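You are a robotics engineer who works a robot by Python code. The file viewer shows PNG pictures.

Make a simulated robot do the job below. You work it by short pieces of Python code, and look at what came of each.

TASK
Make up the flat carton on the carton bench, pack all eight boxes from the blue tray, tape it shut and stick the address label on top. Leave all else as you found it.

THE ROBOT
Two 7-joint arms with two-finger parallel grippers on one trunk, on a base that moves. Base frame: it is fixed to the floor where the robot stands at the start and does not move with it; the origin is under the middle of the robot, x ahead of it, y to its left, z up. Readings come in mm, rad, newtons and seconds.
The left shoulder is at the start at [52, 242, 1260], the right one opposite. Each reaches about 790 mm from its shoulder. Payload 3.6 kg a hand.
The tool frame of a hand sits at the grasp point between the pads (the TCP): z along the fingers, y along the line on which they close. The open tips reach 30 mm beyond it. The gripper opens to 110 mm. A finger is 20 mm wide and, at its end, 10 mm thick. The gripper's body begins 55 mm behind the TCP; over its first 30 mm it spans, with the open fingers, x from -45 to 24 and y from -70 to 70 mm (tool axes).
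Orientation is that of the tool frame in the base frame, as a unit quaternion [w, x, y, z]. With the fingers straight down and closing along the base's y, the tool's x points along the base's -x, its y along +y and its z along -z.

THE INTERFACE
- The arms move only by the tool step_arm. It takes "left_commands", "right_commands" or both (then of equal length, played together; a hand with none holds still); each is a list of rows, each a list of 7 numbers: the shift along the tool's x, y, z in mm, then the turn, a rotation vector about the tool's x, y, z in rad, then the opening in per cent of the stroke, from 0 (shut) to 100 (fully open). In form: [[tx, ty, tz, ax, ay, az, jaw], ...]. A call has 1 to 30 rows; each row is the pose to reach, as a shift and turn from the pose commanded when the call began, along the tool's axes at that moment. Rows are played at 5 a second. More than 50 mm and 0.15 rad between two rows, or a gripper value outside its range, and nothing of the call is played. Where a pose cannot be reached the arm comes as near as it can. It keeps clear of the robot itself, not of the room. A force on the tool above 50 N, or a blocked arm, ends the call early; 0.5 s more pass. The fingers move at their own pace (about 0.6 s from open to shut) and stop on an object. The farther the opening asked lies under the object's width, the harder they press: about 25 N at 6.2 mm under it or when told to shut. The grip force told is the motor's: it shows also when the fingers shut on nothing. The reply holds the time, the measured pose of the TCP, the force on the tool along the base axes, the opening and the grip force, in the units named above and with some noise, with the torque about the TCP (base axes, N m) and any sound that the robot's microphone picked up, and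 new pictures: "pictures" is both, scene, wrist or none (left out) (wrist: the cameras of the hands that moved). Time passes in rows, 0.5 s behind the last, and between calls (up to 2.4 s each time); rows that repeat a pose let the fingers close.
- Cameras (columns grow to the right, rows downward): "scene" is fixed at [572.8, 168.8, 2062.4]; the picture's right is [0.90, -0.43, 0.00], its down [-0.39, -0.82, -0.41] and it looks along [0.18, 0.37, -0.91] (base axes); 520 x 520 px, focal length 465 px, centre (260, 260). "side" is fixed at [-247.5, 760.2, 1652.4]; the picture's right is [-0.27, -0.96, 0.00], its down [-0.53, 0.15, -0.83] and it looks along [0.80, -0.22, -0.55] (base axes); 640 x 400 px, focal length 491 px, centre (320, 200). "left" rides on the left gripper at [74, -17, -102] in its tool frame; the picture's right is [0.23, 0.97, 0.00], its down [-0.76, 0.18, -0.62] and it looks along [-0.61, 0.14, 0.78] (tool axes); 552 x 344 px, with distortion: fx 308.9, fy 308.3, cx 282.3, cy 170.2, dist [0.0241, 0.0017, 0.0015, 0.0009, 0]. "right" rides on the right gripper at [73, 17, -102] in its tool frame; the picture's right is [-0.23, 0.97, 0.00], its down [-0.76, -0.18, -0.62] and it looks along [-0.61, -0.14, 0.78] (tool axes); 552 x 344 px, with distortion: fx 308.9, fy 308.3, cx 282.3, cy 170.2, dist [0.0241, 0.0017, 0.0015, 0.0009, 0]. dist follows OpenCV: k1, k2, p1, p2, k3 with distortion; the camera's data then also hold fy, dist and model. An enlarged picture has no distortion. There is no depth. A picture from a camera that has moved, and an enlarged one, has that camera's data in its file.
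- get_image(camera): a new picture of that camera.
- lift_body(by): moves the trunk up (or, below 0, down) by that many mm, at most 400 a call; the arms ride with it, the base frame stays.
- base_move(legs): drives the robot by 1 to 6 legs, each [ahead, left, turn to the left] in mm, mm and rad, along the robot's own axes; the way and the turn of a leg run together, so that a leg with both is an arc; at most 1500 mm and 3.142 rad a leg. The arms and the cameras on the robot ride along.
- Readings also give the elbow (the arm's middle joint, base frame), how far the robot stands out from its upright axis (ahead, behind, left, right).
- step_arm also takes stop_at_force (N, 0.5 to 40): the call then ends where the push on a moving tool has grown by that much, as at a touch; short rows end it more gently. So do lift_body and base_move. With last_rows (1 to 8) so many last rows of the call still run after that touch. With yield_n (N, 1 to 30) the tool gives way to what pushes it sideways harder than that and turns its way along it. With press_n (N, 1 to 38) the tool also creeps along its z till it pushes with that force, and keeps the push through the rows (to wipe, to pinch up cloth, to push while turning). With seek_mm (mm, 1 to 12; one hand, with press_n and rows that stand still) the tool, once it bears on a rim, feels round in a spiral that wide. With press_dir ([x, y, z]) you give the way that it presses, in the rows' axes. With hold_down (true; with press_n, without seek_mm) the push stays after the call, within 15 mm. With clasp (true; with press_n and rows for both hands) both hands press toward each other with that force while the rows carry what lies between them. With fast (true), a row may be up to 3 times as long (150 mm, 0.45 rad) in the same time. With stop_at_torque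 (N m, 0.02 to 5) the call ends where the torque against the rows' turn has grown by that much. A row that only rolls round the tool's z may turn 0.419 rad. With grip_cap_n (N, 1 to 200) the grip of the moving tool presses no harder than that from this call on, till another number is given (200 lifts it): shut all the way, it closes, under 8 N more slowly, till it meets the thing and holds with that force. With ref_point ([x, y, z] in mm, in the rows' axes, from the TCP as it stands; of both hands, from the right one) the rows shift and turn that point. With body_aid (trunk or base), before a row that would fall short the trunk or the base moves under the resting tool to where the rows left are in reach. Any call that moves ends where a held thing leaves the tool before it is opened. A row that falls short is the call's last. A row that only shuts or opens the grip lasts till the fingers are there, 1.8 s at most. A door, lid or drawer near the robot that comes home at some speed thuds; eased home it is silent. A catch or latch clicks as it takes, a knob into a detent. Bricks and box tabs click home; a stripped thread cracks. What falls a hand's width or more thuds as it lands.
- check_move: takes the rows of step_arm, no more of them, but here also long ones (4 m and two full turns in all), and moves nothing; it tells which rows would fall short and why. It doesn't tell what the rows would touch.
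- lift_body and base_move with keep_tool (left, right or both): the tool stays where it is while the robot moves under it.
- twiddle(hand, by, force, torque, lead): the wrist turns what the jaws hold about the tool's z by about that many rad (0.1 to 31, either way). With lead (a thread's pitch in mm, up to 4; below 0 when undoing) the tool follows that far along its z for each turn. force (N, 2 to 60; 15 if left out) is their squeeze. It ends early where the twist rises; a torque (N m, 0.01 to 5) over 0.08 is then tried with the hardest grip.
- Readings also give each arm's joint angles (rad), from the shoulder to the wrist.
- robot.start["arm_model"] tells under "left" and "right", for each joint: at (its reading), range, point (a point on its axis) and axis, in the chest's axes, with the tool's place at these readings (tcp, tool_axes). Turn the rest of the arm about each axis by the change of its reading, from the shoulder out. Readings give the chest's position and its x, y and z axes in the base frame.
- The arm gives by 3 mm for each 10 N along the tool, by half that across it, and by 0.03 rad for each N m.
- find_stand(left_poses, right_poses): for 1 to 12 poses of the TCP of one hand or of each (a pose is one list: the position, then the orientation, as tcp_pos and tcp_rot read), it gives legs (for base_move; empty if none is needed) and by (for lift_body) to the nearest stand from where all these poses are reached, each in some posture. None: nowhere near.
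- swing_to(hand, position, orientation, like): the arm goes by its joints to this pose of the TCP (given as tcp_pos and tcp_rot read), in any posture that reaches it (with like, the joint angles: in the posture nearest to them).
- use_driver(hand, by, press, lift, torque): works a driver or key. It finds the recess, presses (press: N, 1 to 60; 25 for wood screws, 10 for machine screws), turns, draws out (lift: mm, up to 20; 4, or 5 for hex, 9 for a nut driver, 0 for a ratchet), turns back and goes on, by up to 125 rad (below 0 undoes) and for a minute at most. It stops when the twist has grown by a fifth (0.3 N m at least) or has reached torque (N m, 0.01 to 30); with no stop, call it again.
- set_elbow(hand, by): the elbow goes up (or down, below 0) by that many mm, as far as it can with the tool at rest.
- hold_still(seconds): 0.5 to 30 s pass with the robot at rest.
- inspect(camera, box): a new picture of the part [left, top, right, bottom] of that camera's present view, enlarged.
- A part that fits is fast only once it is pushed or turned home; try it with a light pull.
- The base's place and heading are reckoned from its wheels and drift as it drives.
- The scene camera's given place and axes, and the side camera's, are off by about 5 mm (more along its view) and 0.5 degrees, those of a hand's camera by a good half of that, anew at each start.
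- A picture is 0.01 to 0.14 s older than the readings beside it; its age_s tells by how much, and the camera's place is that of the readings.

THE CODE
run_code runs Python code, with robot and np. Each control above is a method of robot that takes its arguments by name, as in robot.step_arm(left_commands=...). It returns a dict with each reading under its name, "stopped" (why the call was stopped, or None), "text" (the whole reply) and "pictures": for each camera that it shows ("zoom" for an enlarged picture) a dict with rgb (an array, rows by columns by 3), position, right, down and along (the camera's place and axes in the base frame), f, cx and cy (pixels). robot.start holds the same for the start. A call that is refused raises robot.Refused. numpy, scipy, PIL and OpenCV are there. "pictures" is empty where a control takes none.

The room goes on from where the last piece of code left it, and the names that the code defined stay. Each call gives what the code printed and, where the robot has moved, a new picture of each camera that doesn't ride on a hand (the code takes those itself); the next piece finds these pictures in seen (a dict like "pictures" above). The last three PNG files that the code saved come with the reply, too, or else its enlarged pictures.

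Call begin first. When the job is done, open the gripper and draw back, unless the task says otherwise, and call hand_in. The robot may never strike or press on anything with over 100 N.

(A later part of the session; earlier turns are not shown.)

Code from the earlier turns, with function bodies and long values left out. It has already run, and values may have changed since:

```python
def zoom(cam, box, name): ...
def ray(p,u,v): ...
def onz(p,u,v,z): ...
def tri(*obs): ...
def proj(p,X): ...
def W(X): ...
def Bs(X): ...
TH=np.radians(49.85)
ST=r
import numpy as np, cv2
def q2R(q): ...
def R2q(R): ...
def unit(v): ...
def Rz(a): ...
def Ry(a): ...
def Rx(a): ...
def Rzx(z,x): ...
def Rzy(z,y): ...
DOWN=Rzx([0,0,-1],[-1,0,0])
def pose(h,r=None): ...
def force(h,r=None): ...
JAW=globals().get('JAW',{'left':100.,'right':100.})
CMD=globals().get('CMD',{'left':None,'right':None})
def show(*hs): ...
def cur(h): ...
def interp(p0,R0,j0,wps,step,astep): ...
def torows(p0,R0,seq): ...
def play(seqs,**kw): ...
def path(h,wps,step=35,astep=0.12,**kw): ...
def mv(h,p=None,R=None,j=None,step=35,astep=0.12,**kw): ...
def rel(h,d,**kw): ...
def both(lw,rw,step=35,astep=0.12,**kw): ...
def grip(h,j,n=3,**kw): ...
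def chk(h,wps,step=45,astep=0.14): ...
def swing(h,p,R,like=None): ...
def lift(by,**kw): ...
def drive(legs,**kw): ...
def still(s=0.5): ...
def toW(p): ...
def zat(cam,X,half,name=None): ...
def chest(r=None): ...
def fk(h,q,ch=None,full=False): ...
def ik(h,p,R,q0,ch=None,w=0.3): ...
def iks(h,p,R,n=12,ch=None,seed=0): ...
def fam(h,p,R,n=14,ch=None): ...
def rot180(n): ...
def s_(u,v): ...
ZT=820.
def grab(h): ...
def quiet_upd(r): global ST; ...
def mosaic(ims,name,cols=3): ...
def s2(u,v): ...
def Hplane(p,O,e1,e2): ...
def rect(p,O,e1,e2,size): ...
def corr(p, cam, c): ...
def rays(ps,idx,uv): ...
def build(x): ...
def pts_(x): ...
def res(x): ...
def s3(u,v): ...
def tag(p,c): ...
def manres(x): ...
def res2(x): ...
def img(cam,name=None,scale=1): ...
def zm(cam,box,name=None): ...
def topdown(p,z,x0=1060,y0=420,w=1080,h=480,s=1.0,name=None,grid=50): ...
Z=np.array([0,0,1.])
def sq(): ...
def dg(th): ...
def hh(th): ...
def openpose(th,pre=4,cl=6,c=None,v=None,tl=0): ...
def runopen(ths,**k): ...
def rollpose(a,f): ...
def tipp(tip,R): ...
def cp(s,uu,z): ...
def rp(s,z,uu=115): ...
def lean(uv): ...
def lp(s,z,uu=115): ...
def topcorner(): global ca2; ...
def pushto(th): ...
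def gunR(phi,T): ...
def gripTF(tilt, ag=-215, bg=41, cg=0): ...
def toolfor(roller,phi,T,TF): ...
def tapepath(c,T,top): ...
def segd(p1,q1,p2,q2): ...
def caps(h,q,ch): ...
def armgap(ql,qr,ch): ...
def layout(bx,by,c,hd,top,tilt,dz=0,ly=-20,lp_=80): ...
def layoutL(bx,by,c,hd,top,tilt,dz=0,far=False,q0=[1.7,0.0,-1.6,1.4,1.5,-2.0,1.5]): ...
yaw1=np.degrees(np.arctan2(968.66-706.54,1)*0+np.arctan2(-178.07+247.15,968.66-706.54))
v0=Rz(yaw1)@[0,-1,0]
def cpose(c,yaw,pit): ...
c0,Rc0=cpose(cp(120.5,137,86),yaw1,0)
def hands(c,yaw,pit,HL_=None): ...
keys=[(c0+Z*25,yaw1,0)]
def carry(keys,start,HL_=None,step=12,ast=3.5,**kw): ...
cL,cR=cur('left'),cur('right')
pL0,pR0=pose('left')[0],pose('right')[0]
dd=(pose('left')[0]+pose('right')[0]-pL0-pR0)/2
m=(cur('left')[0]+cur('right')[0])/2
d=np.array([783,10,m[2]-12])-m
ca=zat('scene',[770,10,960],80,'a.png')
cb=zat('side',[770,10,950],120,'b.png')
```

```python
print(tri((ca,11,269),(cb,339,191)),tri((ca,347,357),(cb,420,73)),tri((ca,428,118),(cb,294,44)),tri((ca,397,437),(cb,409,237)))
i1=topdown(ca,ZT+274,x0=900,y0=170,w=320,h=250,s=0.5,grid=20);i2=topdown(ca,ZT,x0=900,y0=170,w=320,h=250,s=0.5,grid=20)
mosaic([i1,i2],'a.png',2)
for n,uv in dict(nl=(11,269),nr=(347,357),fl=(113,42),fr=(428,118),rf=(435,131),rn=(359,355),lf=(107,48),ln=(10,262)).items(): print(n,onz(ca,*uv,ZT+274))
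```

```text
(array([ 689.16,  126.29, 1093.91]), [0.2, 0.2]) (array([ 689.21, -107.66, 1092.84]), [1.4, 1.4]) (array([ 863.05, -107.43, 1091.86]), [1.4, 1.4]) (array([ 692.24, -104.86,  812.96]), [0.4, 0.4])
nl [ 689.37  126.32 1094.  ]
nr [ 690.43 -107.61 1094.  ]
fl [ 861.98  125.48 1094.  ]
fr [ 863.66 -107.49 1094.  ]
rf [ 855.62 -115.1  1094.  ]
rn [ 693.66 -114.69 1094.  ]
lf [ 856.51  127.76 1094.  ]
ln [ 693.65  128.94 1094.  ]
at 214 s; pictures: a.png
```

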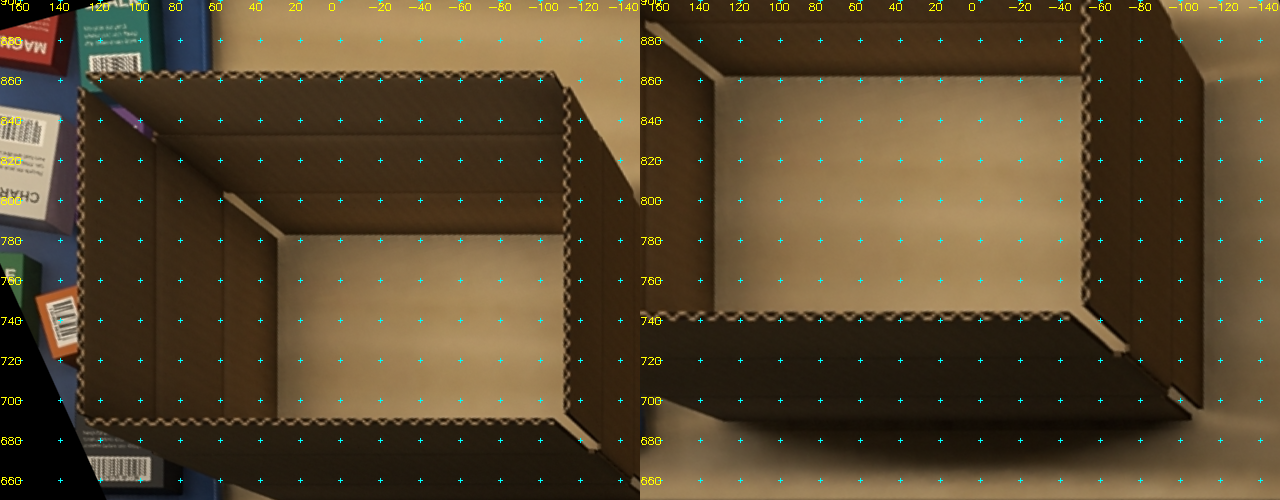

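```python
def flap_pose(H,e,al,R,r=62,off=2,jaw=0,half=10):
    a=np.radians(al);e=np.array(e,float);d=e*np.sin(a)+Z*np.cos(a);n=-e*np.cos(a)+Z*np.sin(a)
    sup=10*abs(R[:,0]@n)+half*abs(R[:,1]@n)
    return (np.array(H,float)+d*r+n*(off+sup)-R[:,2]*30,R,jaw)
Y=np.array([0,1.,0]);X_=np.array([1.,0,0])
CC=np.array([776.5,8.5,0]);TOP=1007.
RsL=Rzx([0.08,-0.26,-0.96],Y);RsR=Rzx([0.08,0.26,-0.96],-Y)
HsL=CC+Y*121.5+Z*(TOP-2);HsR=CC-Y*121.5+Z*(TOP-2)
aL=flap_pose(HsL,-Y,0,RsL,off=15);aR=flap_pose(HsR,Y,0,RsR,off=15)
wl=[(aL[0]+[0,60,60],RsL,0),aL];wr=[(aR[0]+[0,-60,60],RsR,0),aR]
al=[0,10,20,30,40,50,60,70,80,90]
fl=[flap_pose(HsL,-Y,a,RsL) for a in al];fr=[flap_pose(HsR,Y,a,RsR) for a in al]
tl=chk('left',wl+fl);tr=chk('right',wr+fr);print(tl,tr)
if 'short' not in tl+tr:
    both(wl,wr);show()
    both(fl,fr,step=8);still(0.5);show()
zat('scene',[770,10,980],80,'a.png');img('left','b.png',2);img('right','c.png',2);
```

```text
every row is in reach every row is in reach
L p [ 773.3  162.1 1095.7] z [0.081, -0.259, -0.962] x [0.017, 0.966, -0.259] F [ 0.   0.4 -0.4] T [ 0.01 -0.02  0.01] gap 0.0 g 19.9 elb [ 560.  375. 1146.] q [ 1.16  0.52 -0.75  1.62  2.1  -2.34  0.13]
R p [ 770.9 -143.2 1095.5] z [0.081, 0.26, -0.962] x [0.019, -0.966, -0.26] F [-0.4  0.   0.3] T [-0.02 -0.01 -0.03] gap 0.0 g 19.8 elb [ 567. -365. 1148.] q [ 1.18  0.46 -0.78  1.61  2.08 -2.34  0.18]
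L p [ 773.1   76.6 1040.5] z [0.081, -0.255, -0.963] x [0.019, 0.967, -0.254] F [0.3 2.1 3.2] T [ 0.09  0.01 -0.02] gap 0.0 g 19.5 elb [ 566.  312. 1109.] q [ 1.08  0.3  -0.8   1.54  1.83 -2.23  0.11]
R p [ 772.3  -58.4 1041.6] z [0.081, 0.256, -0.963] x [0.019, -0.967, -0.255] F [ 0.9 -3.1  2.9] T [-0.11  0.02  0.01] gap 0.0 g 19.5 elb [ 573. -303. 1114.] q [ 1.1   0.25 -0.83  1.51  1.8  -2.22  0.14]
at 223 s; pictures: scene, side, a.png, b.png, c.png
```

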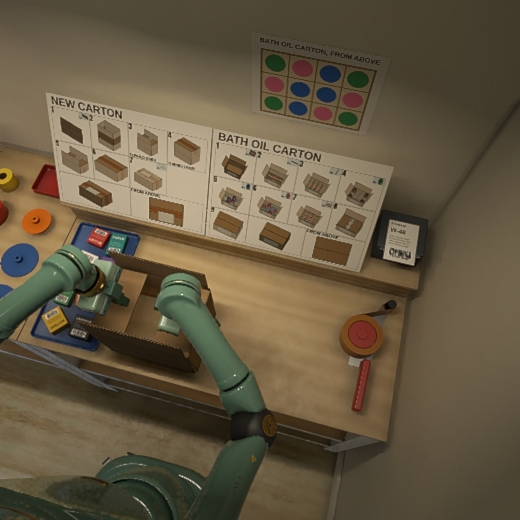

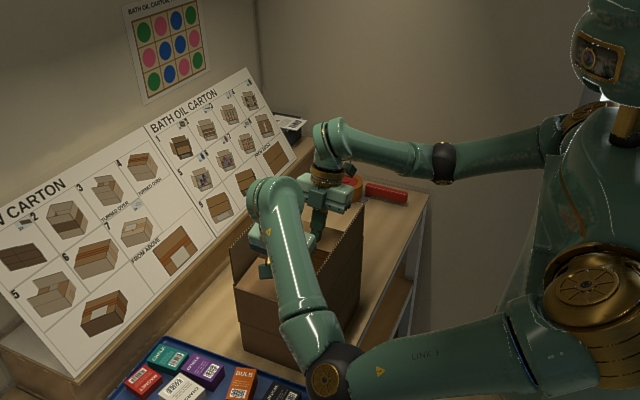

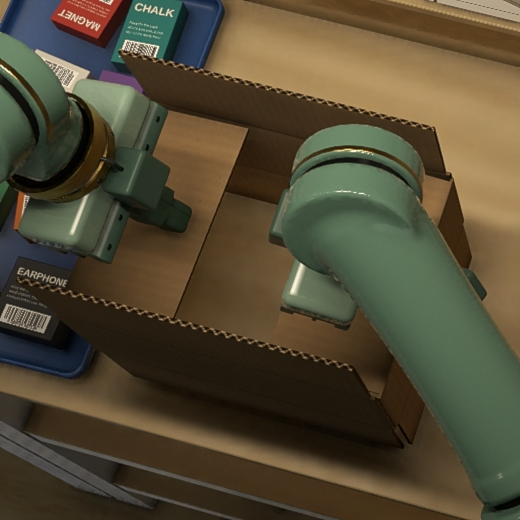

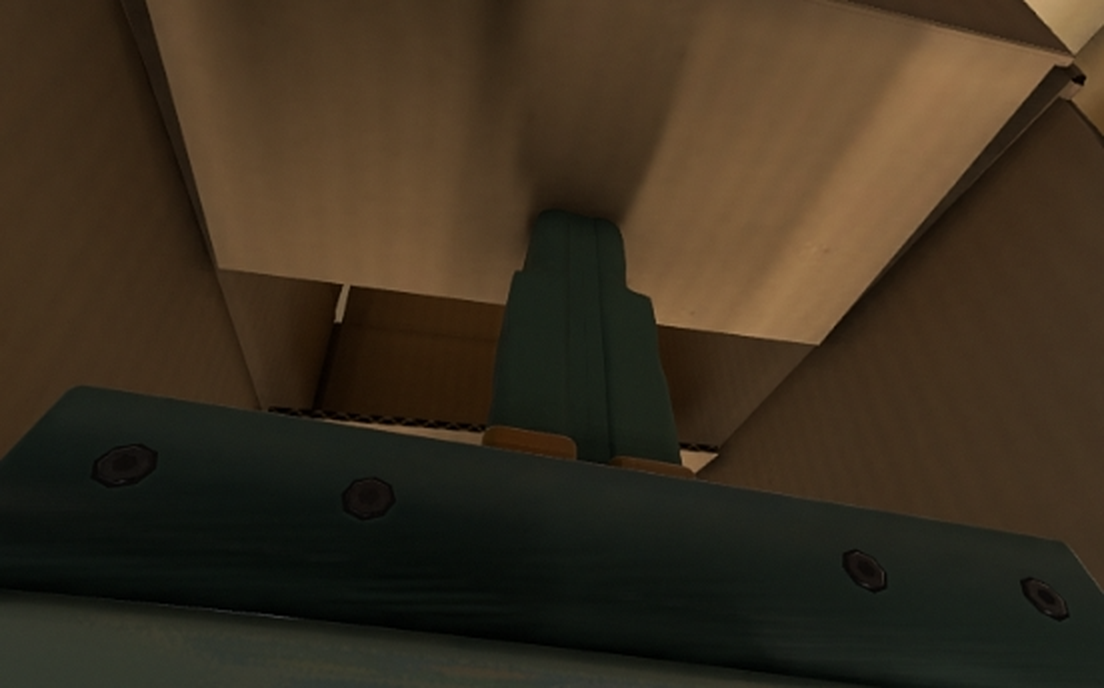

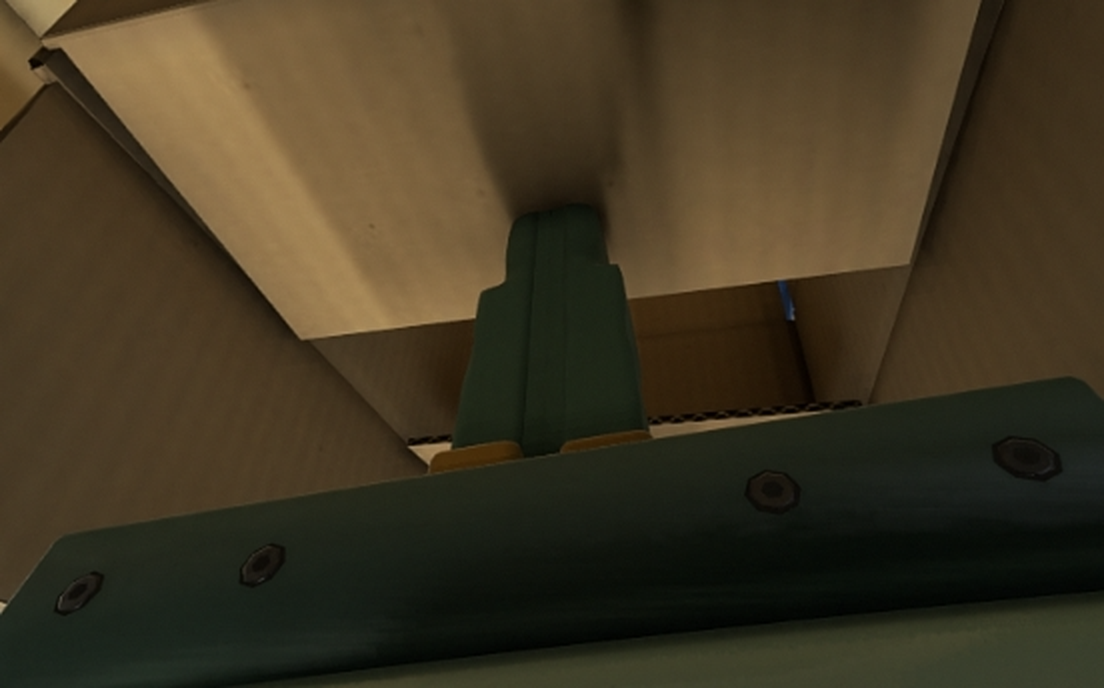

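```python
for a in(97,104,111,118,123):
    r=both([flap_pose(HsL,-Y,a,RsL)],[flap_pose(HsR,Y,a,RsR)],step=3,stop_at_force=8)
    print(a,force('left').round(1),force('right').round(1),pose('left')[0].round(1))
    if r['stopped']: break
img('left','c.png',2)
both([flap_pose(HsL,-Y,b,RsL) for b in(100,80,60)]+[(aL[0]+[0,-20,60],RsL)],[flap_pose(HsR,Y,b,RsR) for b in(100,80,60)]+[(aR[0]+[0,20,60],RsR)],step=10)
pl=img('left','b.png',2);pr=img('right');ca=zat('scene',[770,10,980],80,'a.png')
```

```text
97 [0.5 1.4 4.3] [-0.9 -0.6  3.1] [ 774.3   74.8 1034.2]
104 [1.3 1.9 4.2] [-0.9 -2.7  4.4] [ 773.2   75.7 1027.1]
111 [0.6 1.  3.9] [-1.2 -0.9  4.2] [ 773.9   76.3 1021.5]
118 [0.3 0.3 4.2] [-0.7 -0.2  4. ] [ 773.3   77.2 1015.4]
123 [-0.1 -1.1  4.5] [-0.2  0.6  3.5] [ 774.1   81.  1010.3]
at 232 s; pictures: scene, side, c.png, b.png, a.png
```

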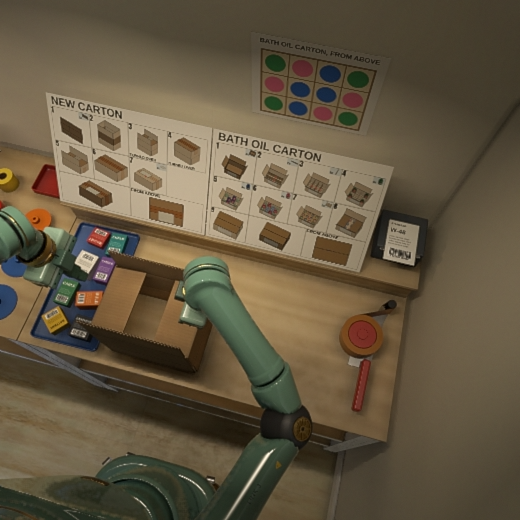

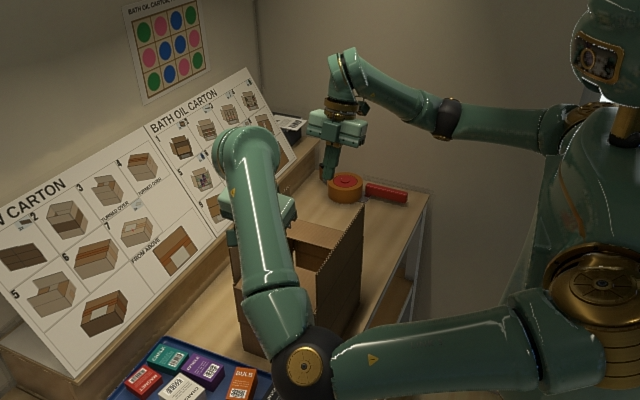

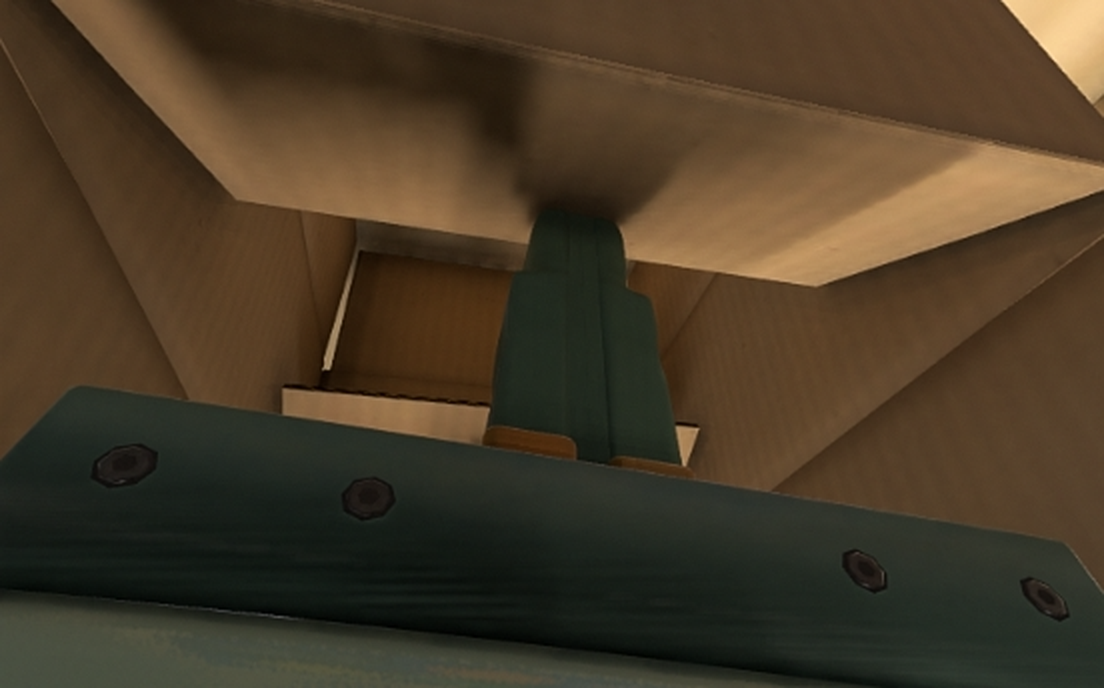

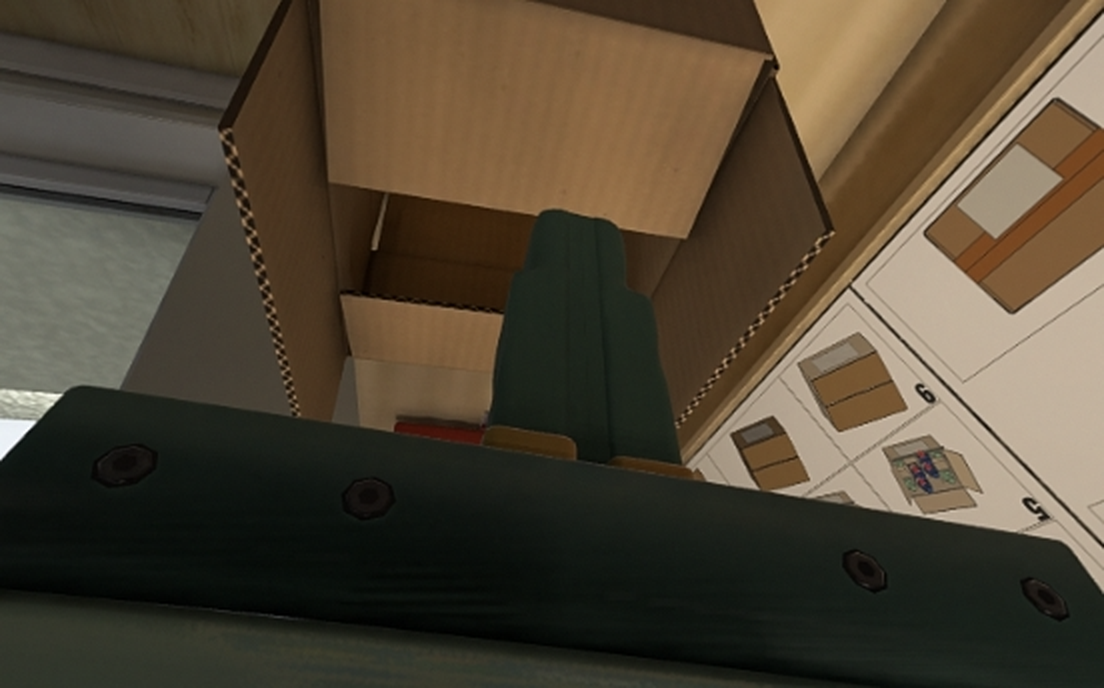

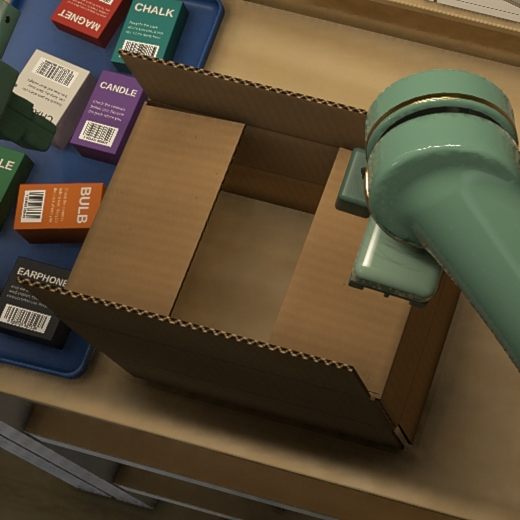

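```python
print(tri((pl,687/2,238/2),(ca,244,124)),tri((pl,766/2,57/2),(ca,150,104)),tri((pl,833/2,232/2),(ca,120,54)))
```

```text
(array([ 858.  ,   47.68, 1019.18]), [0.1, 0.1]) (array([ 861.17,  129.61, 1000.13]), [0.3, 0.3]) (array([ 862.67,  125.92, 1092.54]), [1.7, 1.7])
at 232 s; pictures: none, as the robot has not moved
```

```python
HN=np.array([690.,CC[1]-30,TOP-2]);HF=np.array([863.,CC[1]+60,TOP-2])
Rpin=Rzx([0,-0.5,-0.866],Y)
ppin=np.array([863,75,1094-22.])
wl=[([830,170,1190],Rpin,30),(ppin-Rpin[:,2]*85,Rpin,30),(ppin,Rpin,30)]
Rn=Rz(20)@Ry(-58)@DOWN
a0=flap_pose(HN,X_,0,Rn,off=15)
wr=[([700,-200,1170],Rz(60)@Ry(-20)@DOWN,0),([640,-110,1150],Rz(30)@Ry(-45)@DOWN,0),a0]
fr=[flap_pose(HN,X_,a,Rn) for a in al]
tl=chk('left',wl);tr=chk('right',wr+fr);print(tl,tr)
if 'short' not in tl+tr:
    path('left',wl[:2]);img('left','b.png',2);path('left',wl[2:],step=15);grip('left',0,4);path('right',wr);show()
zat('scene',[770,10,1020],90,'a.png');img('right','c.png',2);
```

```text
every row is in reach right hand would fall short: row 9, 10, 11, 12 (row 9: joint 4 at its end (1 is at the shoulder); short by 10.0 mm and 0.052 rad; another posture of the arm reaches the last pose; with body_aid the robot looks for a place from which the rows are in reach)
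at 232 s; pictures: scene, side, a.png, c.png
```

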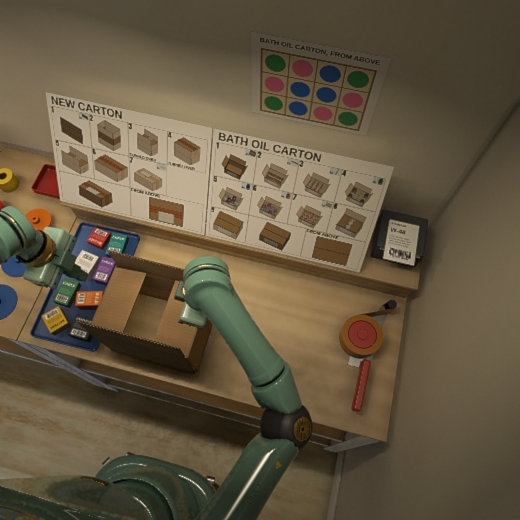

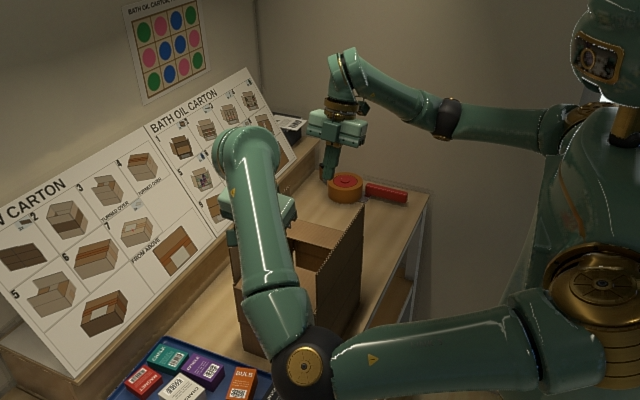

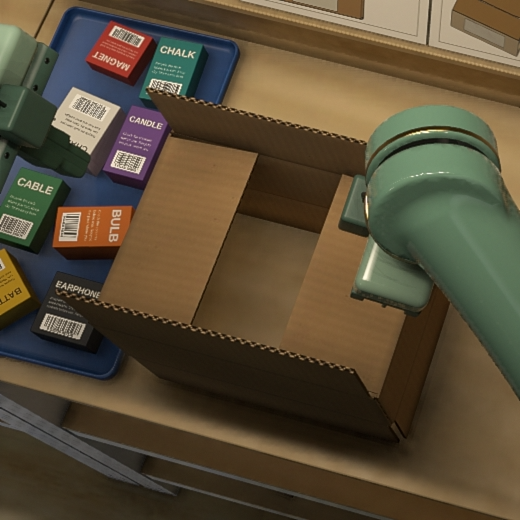

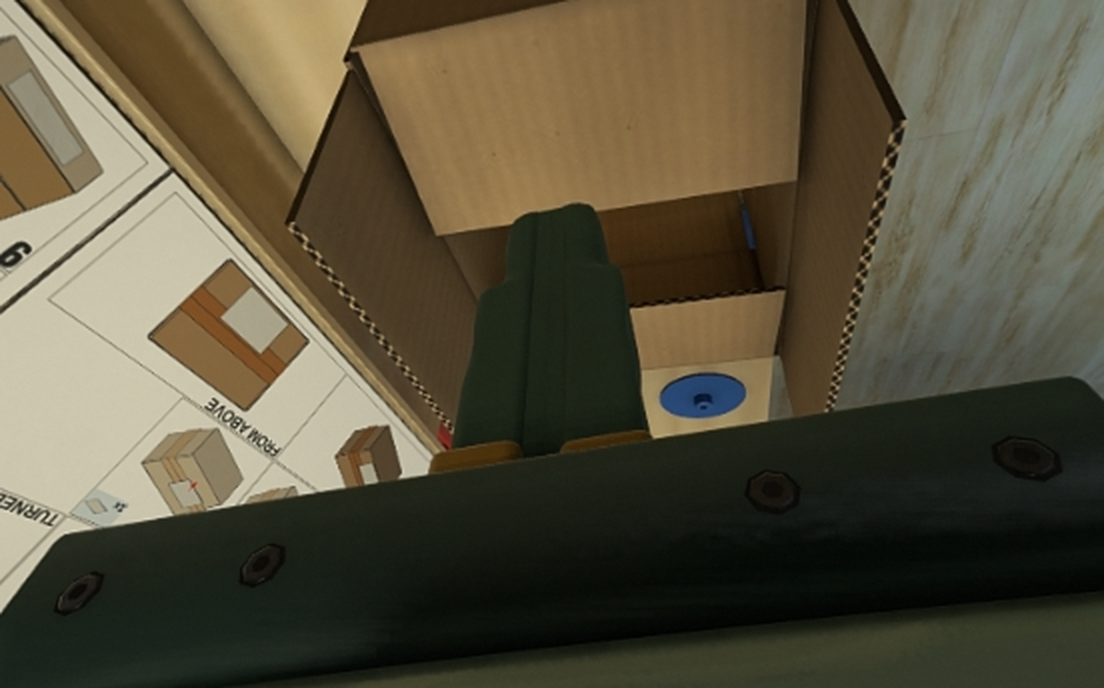

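```python
Rn=Rz(8)@Ry(-50)@DOWN
a0=flap_pose(HN,X_,0,Rn,off=15)
wr=[([700,-170,1150],Rz(50)@Ry(-10)@DOWN,0),([650,-70,1135],Rz(15)@Ry(-25)@DOWN,0),a0]
fr=[flap_pose(HN,X_,a,Rn) for a in al]
tl=chk('left',wl);tr=chk('right',wr+fr);print(tl,tr)
if 'short' not in tl+tr:
    path('left',wl[:2]);img('left','b.png',2);path('left',wl[2:],step=15);grip('left',0,4);path('right',wr);show()
zat('scene',[770,10,1020],90,'a.png');img('right','c.png',2);
```

```text
every row is in reach every row is in reach
L p [ 863.1   73.5 1071.6] z [0.001, -0.498, -0.867] x [0.001, 0.867, -0.498] F [0.8 0.9 1.2] T [0.21 0.   0.09] gap 2.8 g 25.3 elb [ 601.  258. 1164.] q [ 1.26  0.12 -0.59  0.89  1.81 -2.08 -0.37]
R p [ 642.2  -24.1 1086.6] z [0.761, 0.106, -0.64] x [-0.635, -0.087, -0.768] F [ 0.1 -0.4 -0.3] T [0.02 0.04 0.  ] gap 0.0 g 19.4 elb [ 600. -314. 1206.] q [ 1.48  0.32 -1.64  2.35  1.36 -2.33  2.62]
at 240 s; pictures: scene, side, b.png, a.png, c.png
```

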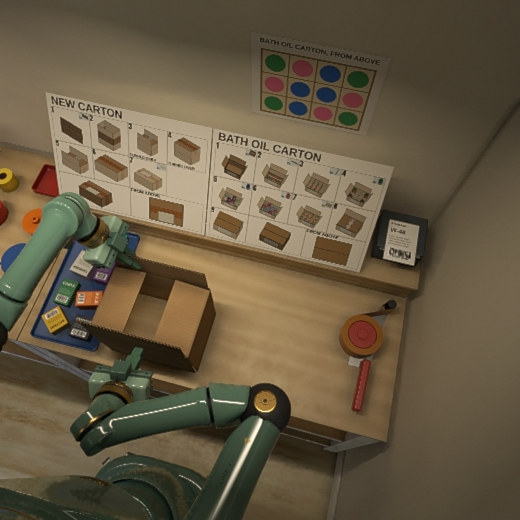

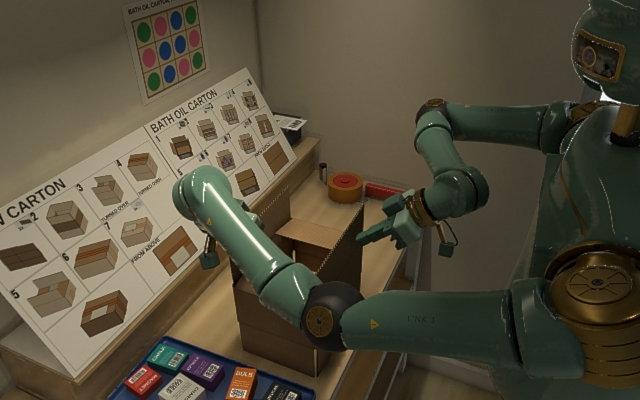

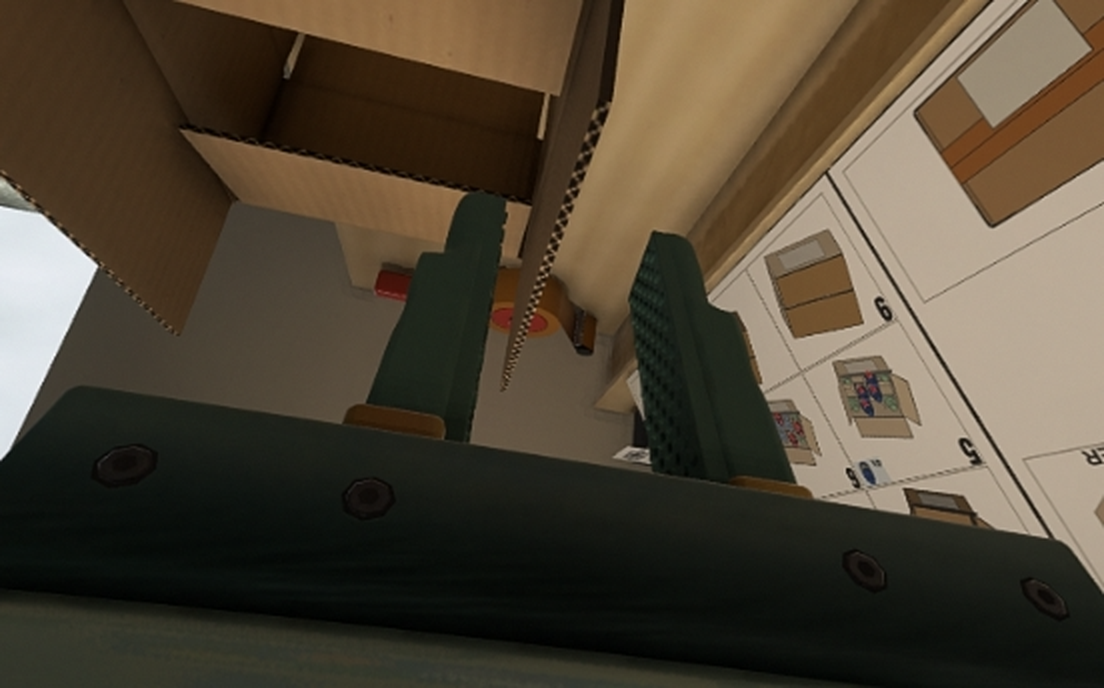

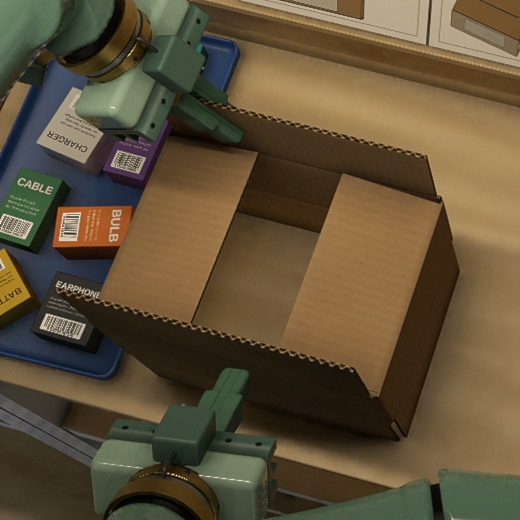

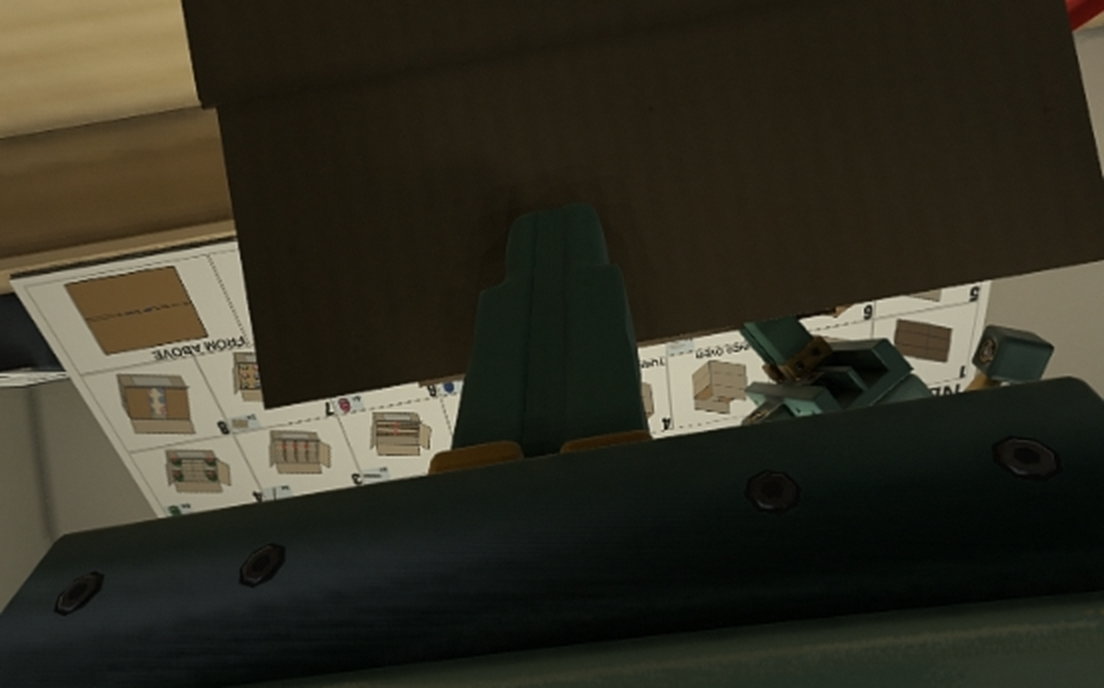

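```python
path('right',[flap_pose(HN,X_,a,Rn) for a in al[:-1]],step=8);show()
for a in(85,90,94,98,102,106):
    r=path('right',[flap_pose(HN,X_,a,Rn)],step=2,stop_at_force=10);still(0.5)
    print(a,force('left').round(1),force('right').round(1),pose('right')[0].round(1))
    if r['stopped'] or force('right')[2]>16: break
zat('scene',[770,10,1020],90,'a.png');img('left','b.png',2);img('right','c.png',2);
```

```text
>> stops so far: 1, the hardest at 51 N
STOPPED stopped in row 15 (right hand): the force on the tool passed its limit at 51 N (the readings are from after the stop); the commanded pose is now the measured one
L p [ 872.1   83.3 1071.2] z [0.098, -0.481, -0.871] x [-0.008, 0.875, -0.484] F [12.   3.   4.6] T [ 0.1  -0.75  0.96] gap 3.9 g 24.7 elb [ 595.  269. 1153.] q [ 1.23  0.15 -0.59  0.98  1.72 -1.99 -0.38]
R p [ 699.6  -24.2 1083.4] z [0.79, 0.11, -0.603] x [-0.596, -0.089, -0.798] F [-12.6  -3.3   5.9] T [ 0.02 -0.04 -0.07] gap 0.7 g 2.7 elb [ 593. -334. 1191.] q [ 1.43  0.38 -1.59  2.2   1.12 -2.08  2.31]
  >> stops so far: 1, the hardest at 51 N
STOPPED stopped in row 5 (right hand): the force on the tool changed by as much as was asked; the commanded pose now lies on the row's line, as far along as the tool got
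  >> stops so far: 1, the hardest at 51 N
85 [3.9 1.3 0.7] [-6.7 -0.8  2.5] [ 702.2  -25.2 1083.6]
at 246 s; hardest force stop 51 N; pictures: scene, side, a.png, b.png, c.png
```

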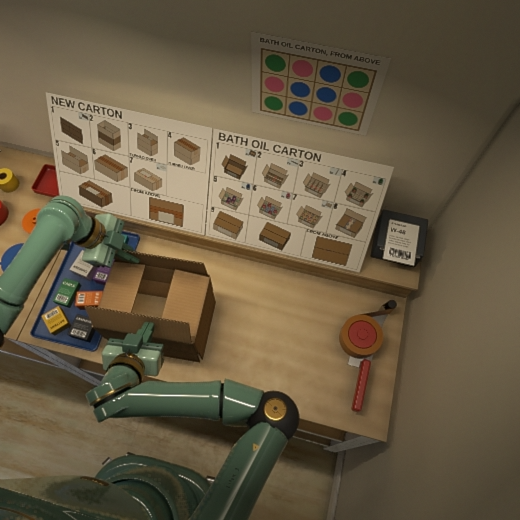

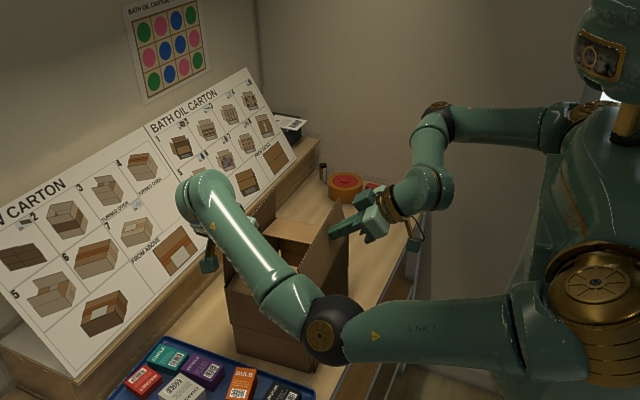

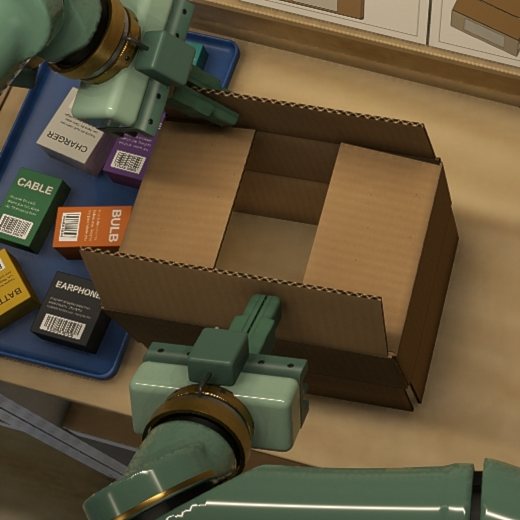

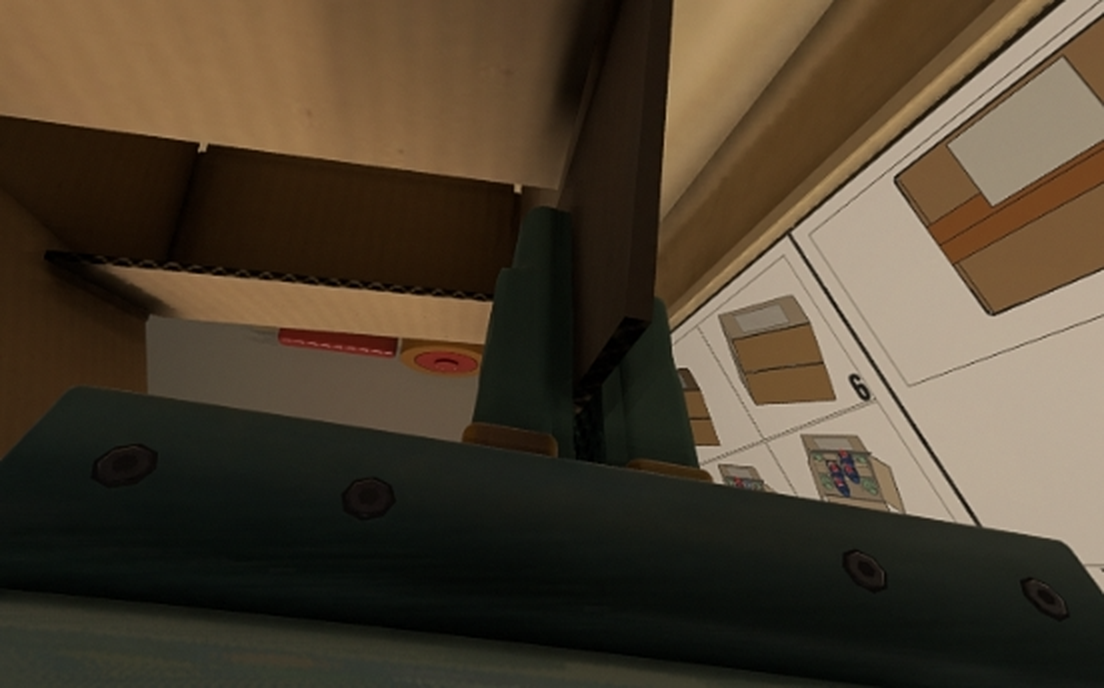

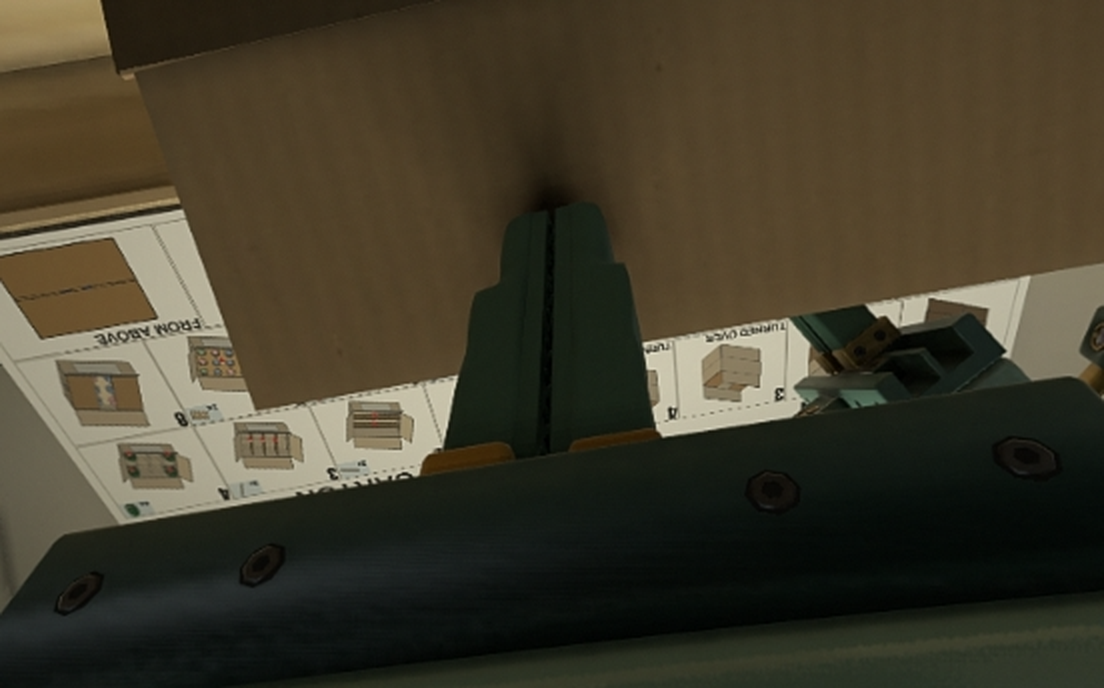

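```python
mv('right',cur('right')[0]+[-60,-5,10],step=6);show()
grip('left',30,3)
mv('left',cur('left')[0]-cur('left')[1][:,2]*85,Rpin,step=12)
both([([800,300,1180],Rzx([0.1,-0.3,-0.95],Y))],[([650,-70,1135],Rz(15)@Ry(-25)@DOWN),([700,-250,1150],Rz(50)@Ry(-10)@DOWN)]);show()
ca=zat('scene',[770,10,960],80,'a.png');cb=zat('side',[770,10,950],120,'b.png')
i1=topdown(ca,ZT+274,x0=900,y0=170,w=320,h=250,s=0.5,grid=20);i2=topdown(ca,ZT,x0=900,y0=170,w=320,h=250,s=0.5,grid=20)
mosaic([i1,i2],'c.png',2)
```

```text
>> stops so far: 1, the hardest at 51 N
L p [ 872.7   83.9 1070.9] z [0.102, -0.481, -0.871] x [-0.013, 0.875, -0.485] F [-0.2  1.6  3.3] T [-0.03  0.12  0.09] gap 3.0 g 24.9 elb [ 592.  271. 1153.] q [ 1.23  0.16 -0.59  0.98  1.71 -1.98 -0.38]
R p [ 642.   -28.3 1091.5] z [0.779, 0.113, -0.617] x [-0.612, -0.085, -0.787] F [-0.7 -0.4  0.2] T [-0.01  0.01 -0.03] gap 0.1 g 0.0 elb [ 597. -321. 1194.] q [ 1.43  0.34 -1.6   2.37  1.34 -2.38  2.6 ]
  >> stops so far: 1, the hardest at 51 N
  !! left off by 14.2 mm 0.103 rad
  >> stops so far: 1, the hardest at 51 N
  !! left off by 7.9 mm 0.103 rad
  >> stops so far: 1, the hardest at 51 N
  !! left off by 11.9 mm 0.100 rad
L p [ 789.3  301.8 1175.1] z [0.19, -0.271, -0.943] x [-0.004, 0.961, -0.277] F [-0.2 -0.4  0. ] T [0.   0.   0.01] gap 33.2 g 0.0 elb [ 531.  444. 1197.] q [ 1.27  0.78 -0.64  1.52  2.26 -2.4  -0.06]
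R p [ 701.8 -248.5 1148.2] z [0.111, 0.134, -0.985] x [-0.633, -0.754, -0.174] F [0.7 0.3 0.4] T [-0.02 -0.01  0.01] gap 0.1 g 0.1 elb [ 506. -478. 1226.] q [ 1.4   0.92 -1.    1.94  2.35 -2.25  0.9 ]
at 254 s; pictures: scene, side, a.png, b.png, c.png
```

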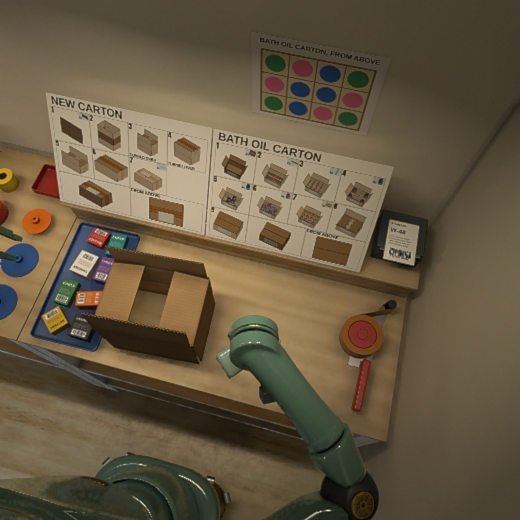

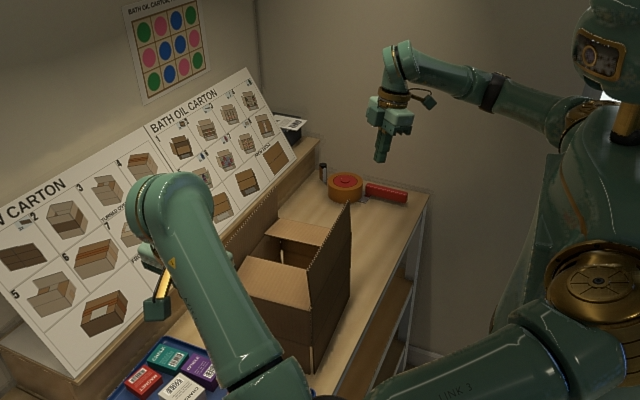

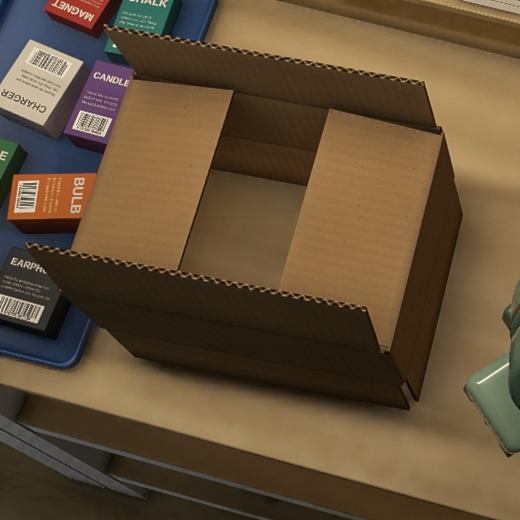

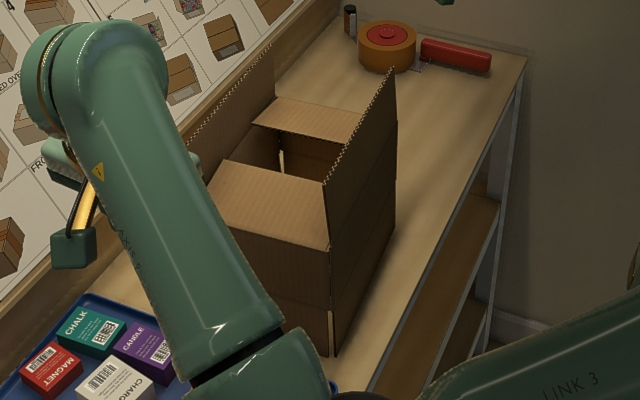

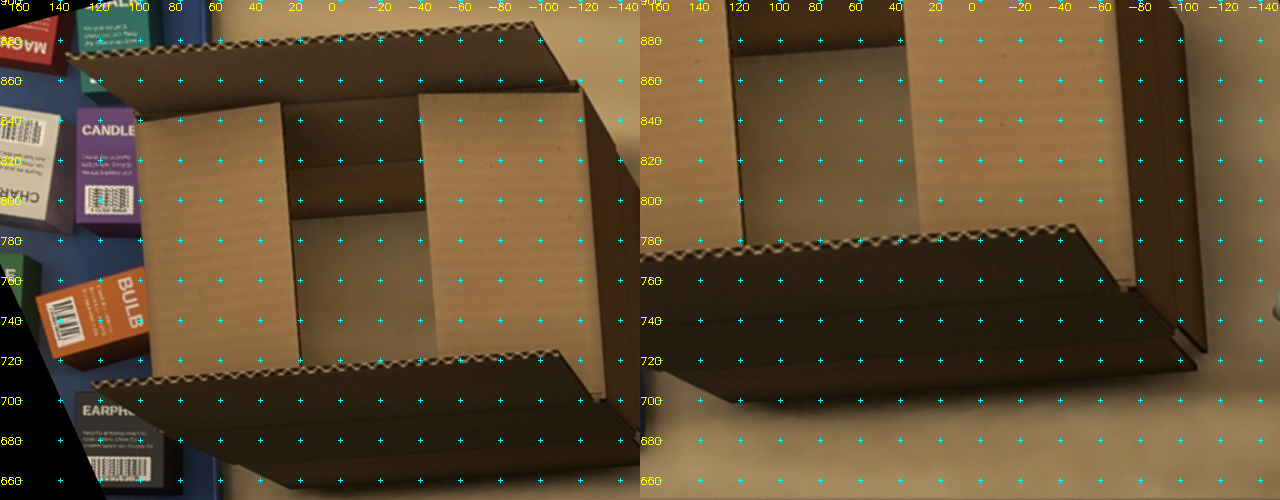

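```python
def quiet_upd(r):
    global ST
    ST=dict(ST); ST.update(r)
    if r.get('stopped') and 'passed its limit' in r['stopped']: CMD['left']=CMD['right']=None
    for line in r['text'].split('\n'):
        key=line.split(':')[0]
        if not (key.startswith('left_') or key.startswith('right_') or 'joints allow a turn' in key or key.startswith('stopped') or key.startswith('stops so far') or key in ('time_s','trunk travel left (down, up)','robot x, y, heading','stands out','chest position','chest axes')): print('  >>',line)
    return r
upd=quiet_upd
def sync(): CMD['left']=CMD['right']=None
sync()
CC=np.array([795,14.,0]);CY=4.
def cax(): return Rz(CY)@X_,Rz(CY)@Y
def shortflaps(angles,top,r=62):
    ex,ey=cax()
    RsL=Rz(CY)@Rzx([0.1,-0.24,-0.96],Y);RsR=Rz(CY)@Rzx([0.1,0.24,-0.96],-Y)
    return [flap_pose(CC+ey*121.5+Z*(top-8),-ey,a,RsL,r=r) for a in angles],[flap_pose(CC-ey*121.5+Z*(top-8),ey,a,RsR,r=r) for a in angles]
fl,fr=shortflaps([65,80,95,110,120,127,133],TOP)
wl=[(fl[0][0]+[0,60,90],fl[0][1],0),fl[0]];wr=[(fr[0][0]+[0,-60,90],fr[0][1],0),fr[0]]
tl=chk('left',wl+fl);tr=chk('right',wr+fr);print(tl,tr)
if 'short' not in tl+tr:
    both(wl[:1],wr[:1]);both(wl[1:],wr[1:],step=20)
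    r=both(fl[1:],fr[1:],step=5,stop_at_force=10);still(0.5);show()
    both(fl[::-1][2:]+wl[:1],fr[::-1][2:]+wr[:1],step=12)
pl=img('left','b.png',2);pr=img('right','c.png',2);ca=zat('scene',[790,10,980],80,'a.png')
```

```text
every row is in reach every row is in reach
L p [786.6  88.8 996.1] z [0.123, -0.241, -0.963] x [-0.04, 0.968, -0.247] F [ 0.2 -2.4  3. ] T [-0.08 -0.01  0.02] gap 0.0 g 19.3 elb [ 554.  311. 1090.] q [ 0.99  0.3  -0.79  1.49  1.63 -2.09 -0.  ]
R p [797.  -62.4 993.9] z [0.086, 0.25, -0.965] x [0.09, -0.966, -0.242] F [0.3 2.7 1.6] T [ 0.06 -0.01  0.  ] gap 0.1 g 0.0 elb [ 564. -284. 1096.] q [ 1.03  0.19 -0.79  1.35  1.61 -2.09 -0.16]
at 267 s; pictures: scene, side, b.png, c.png, a.png
```

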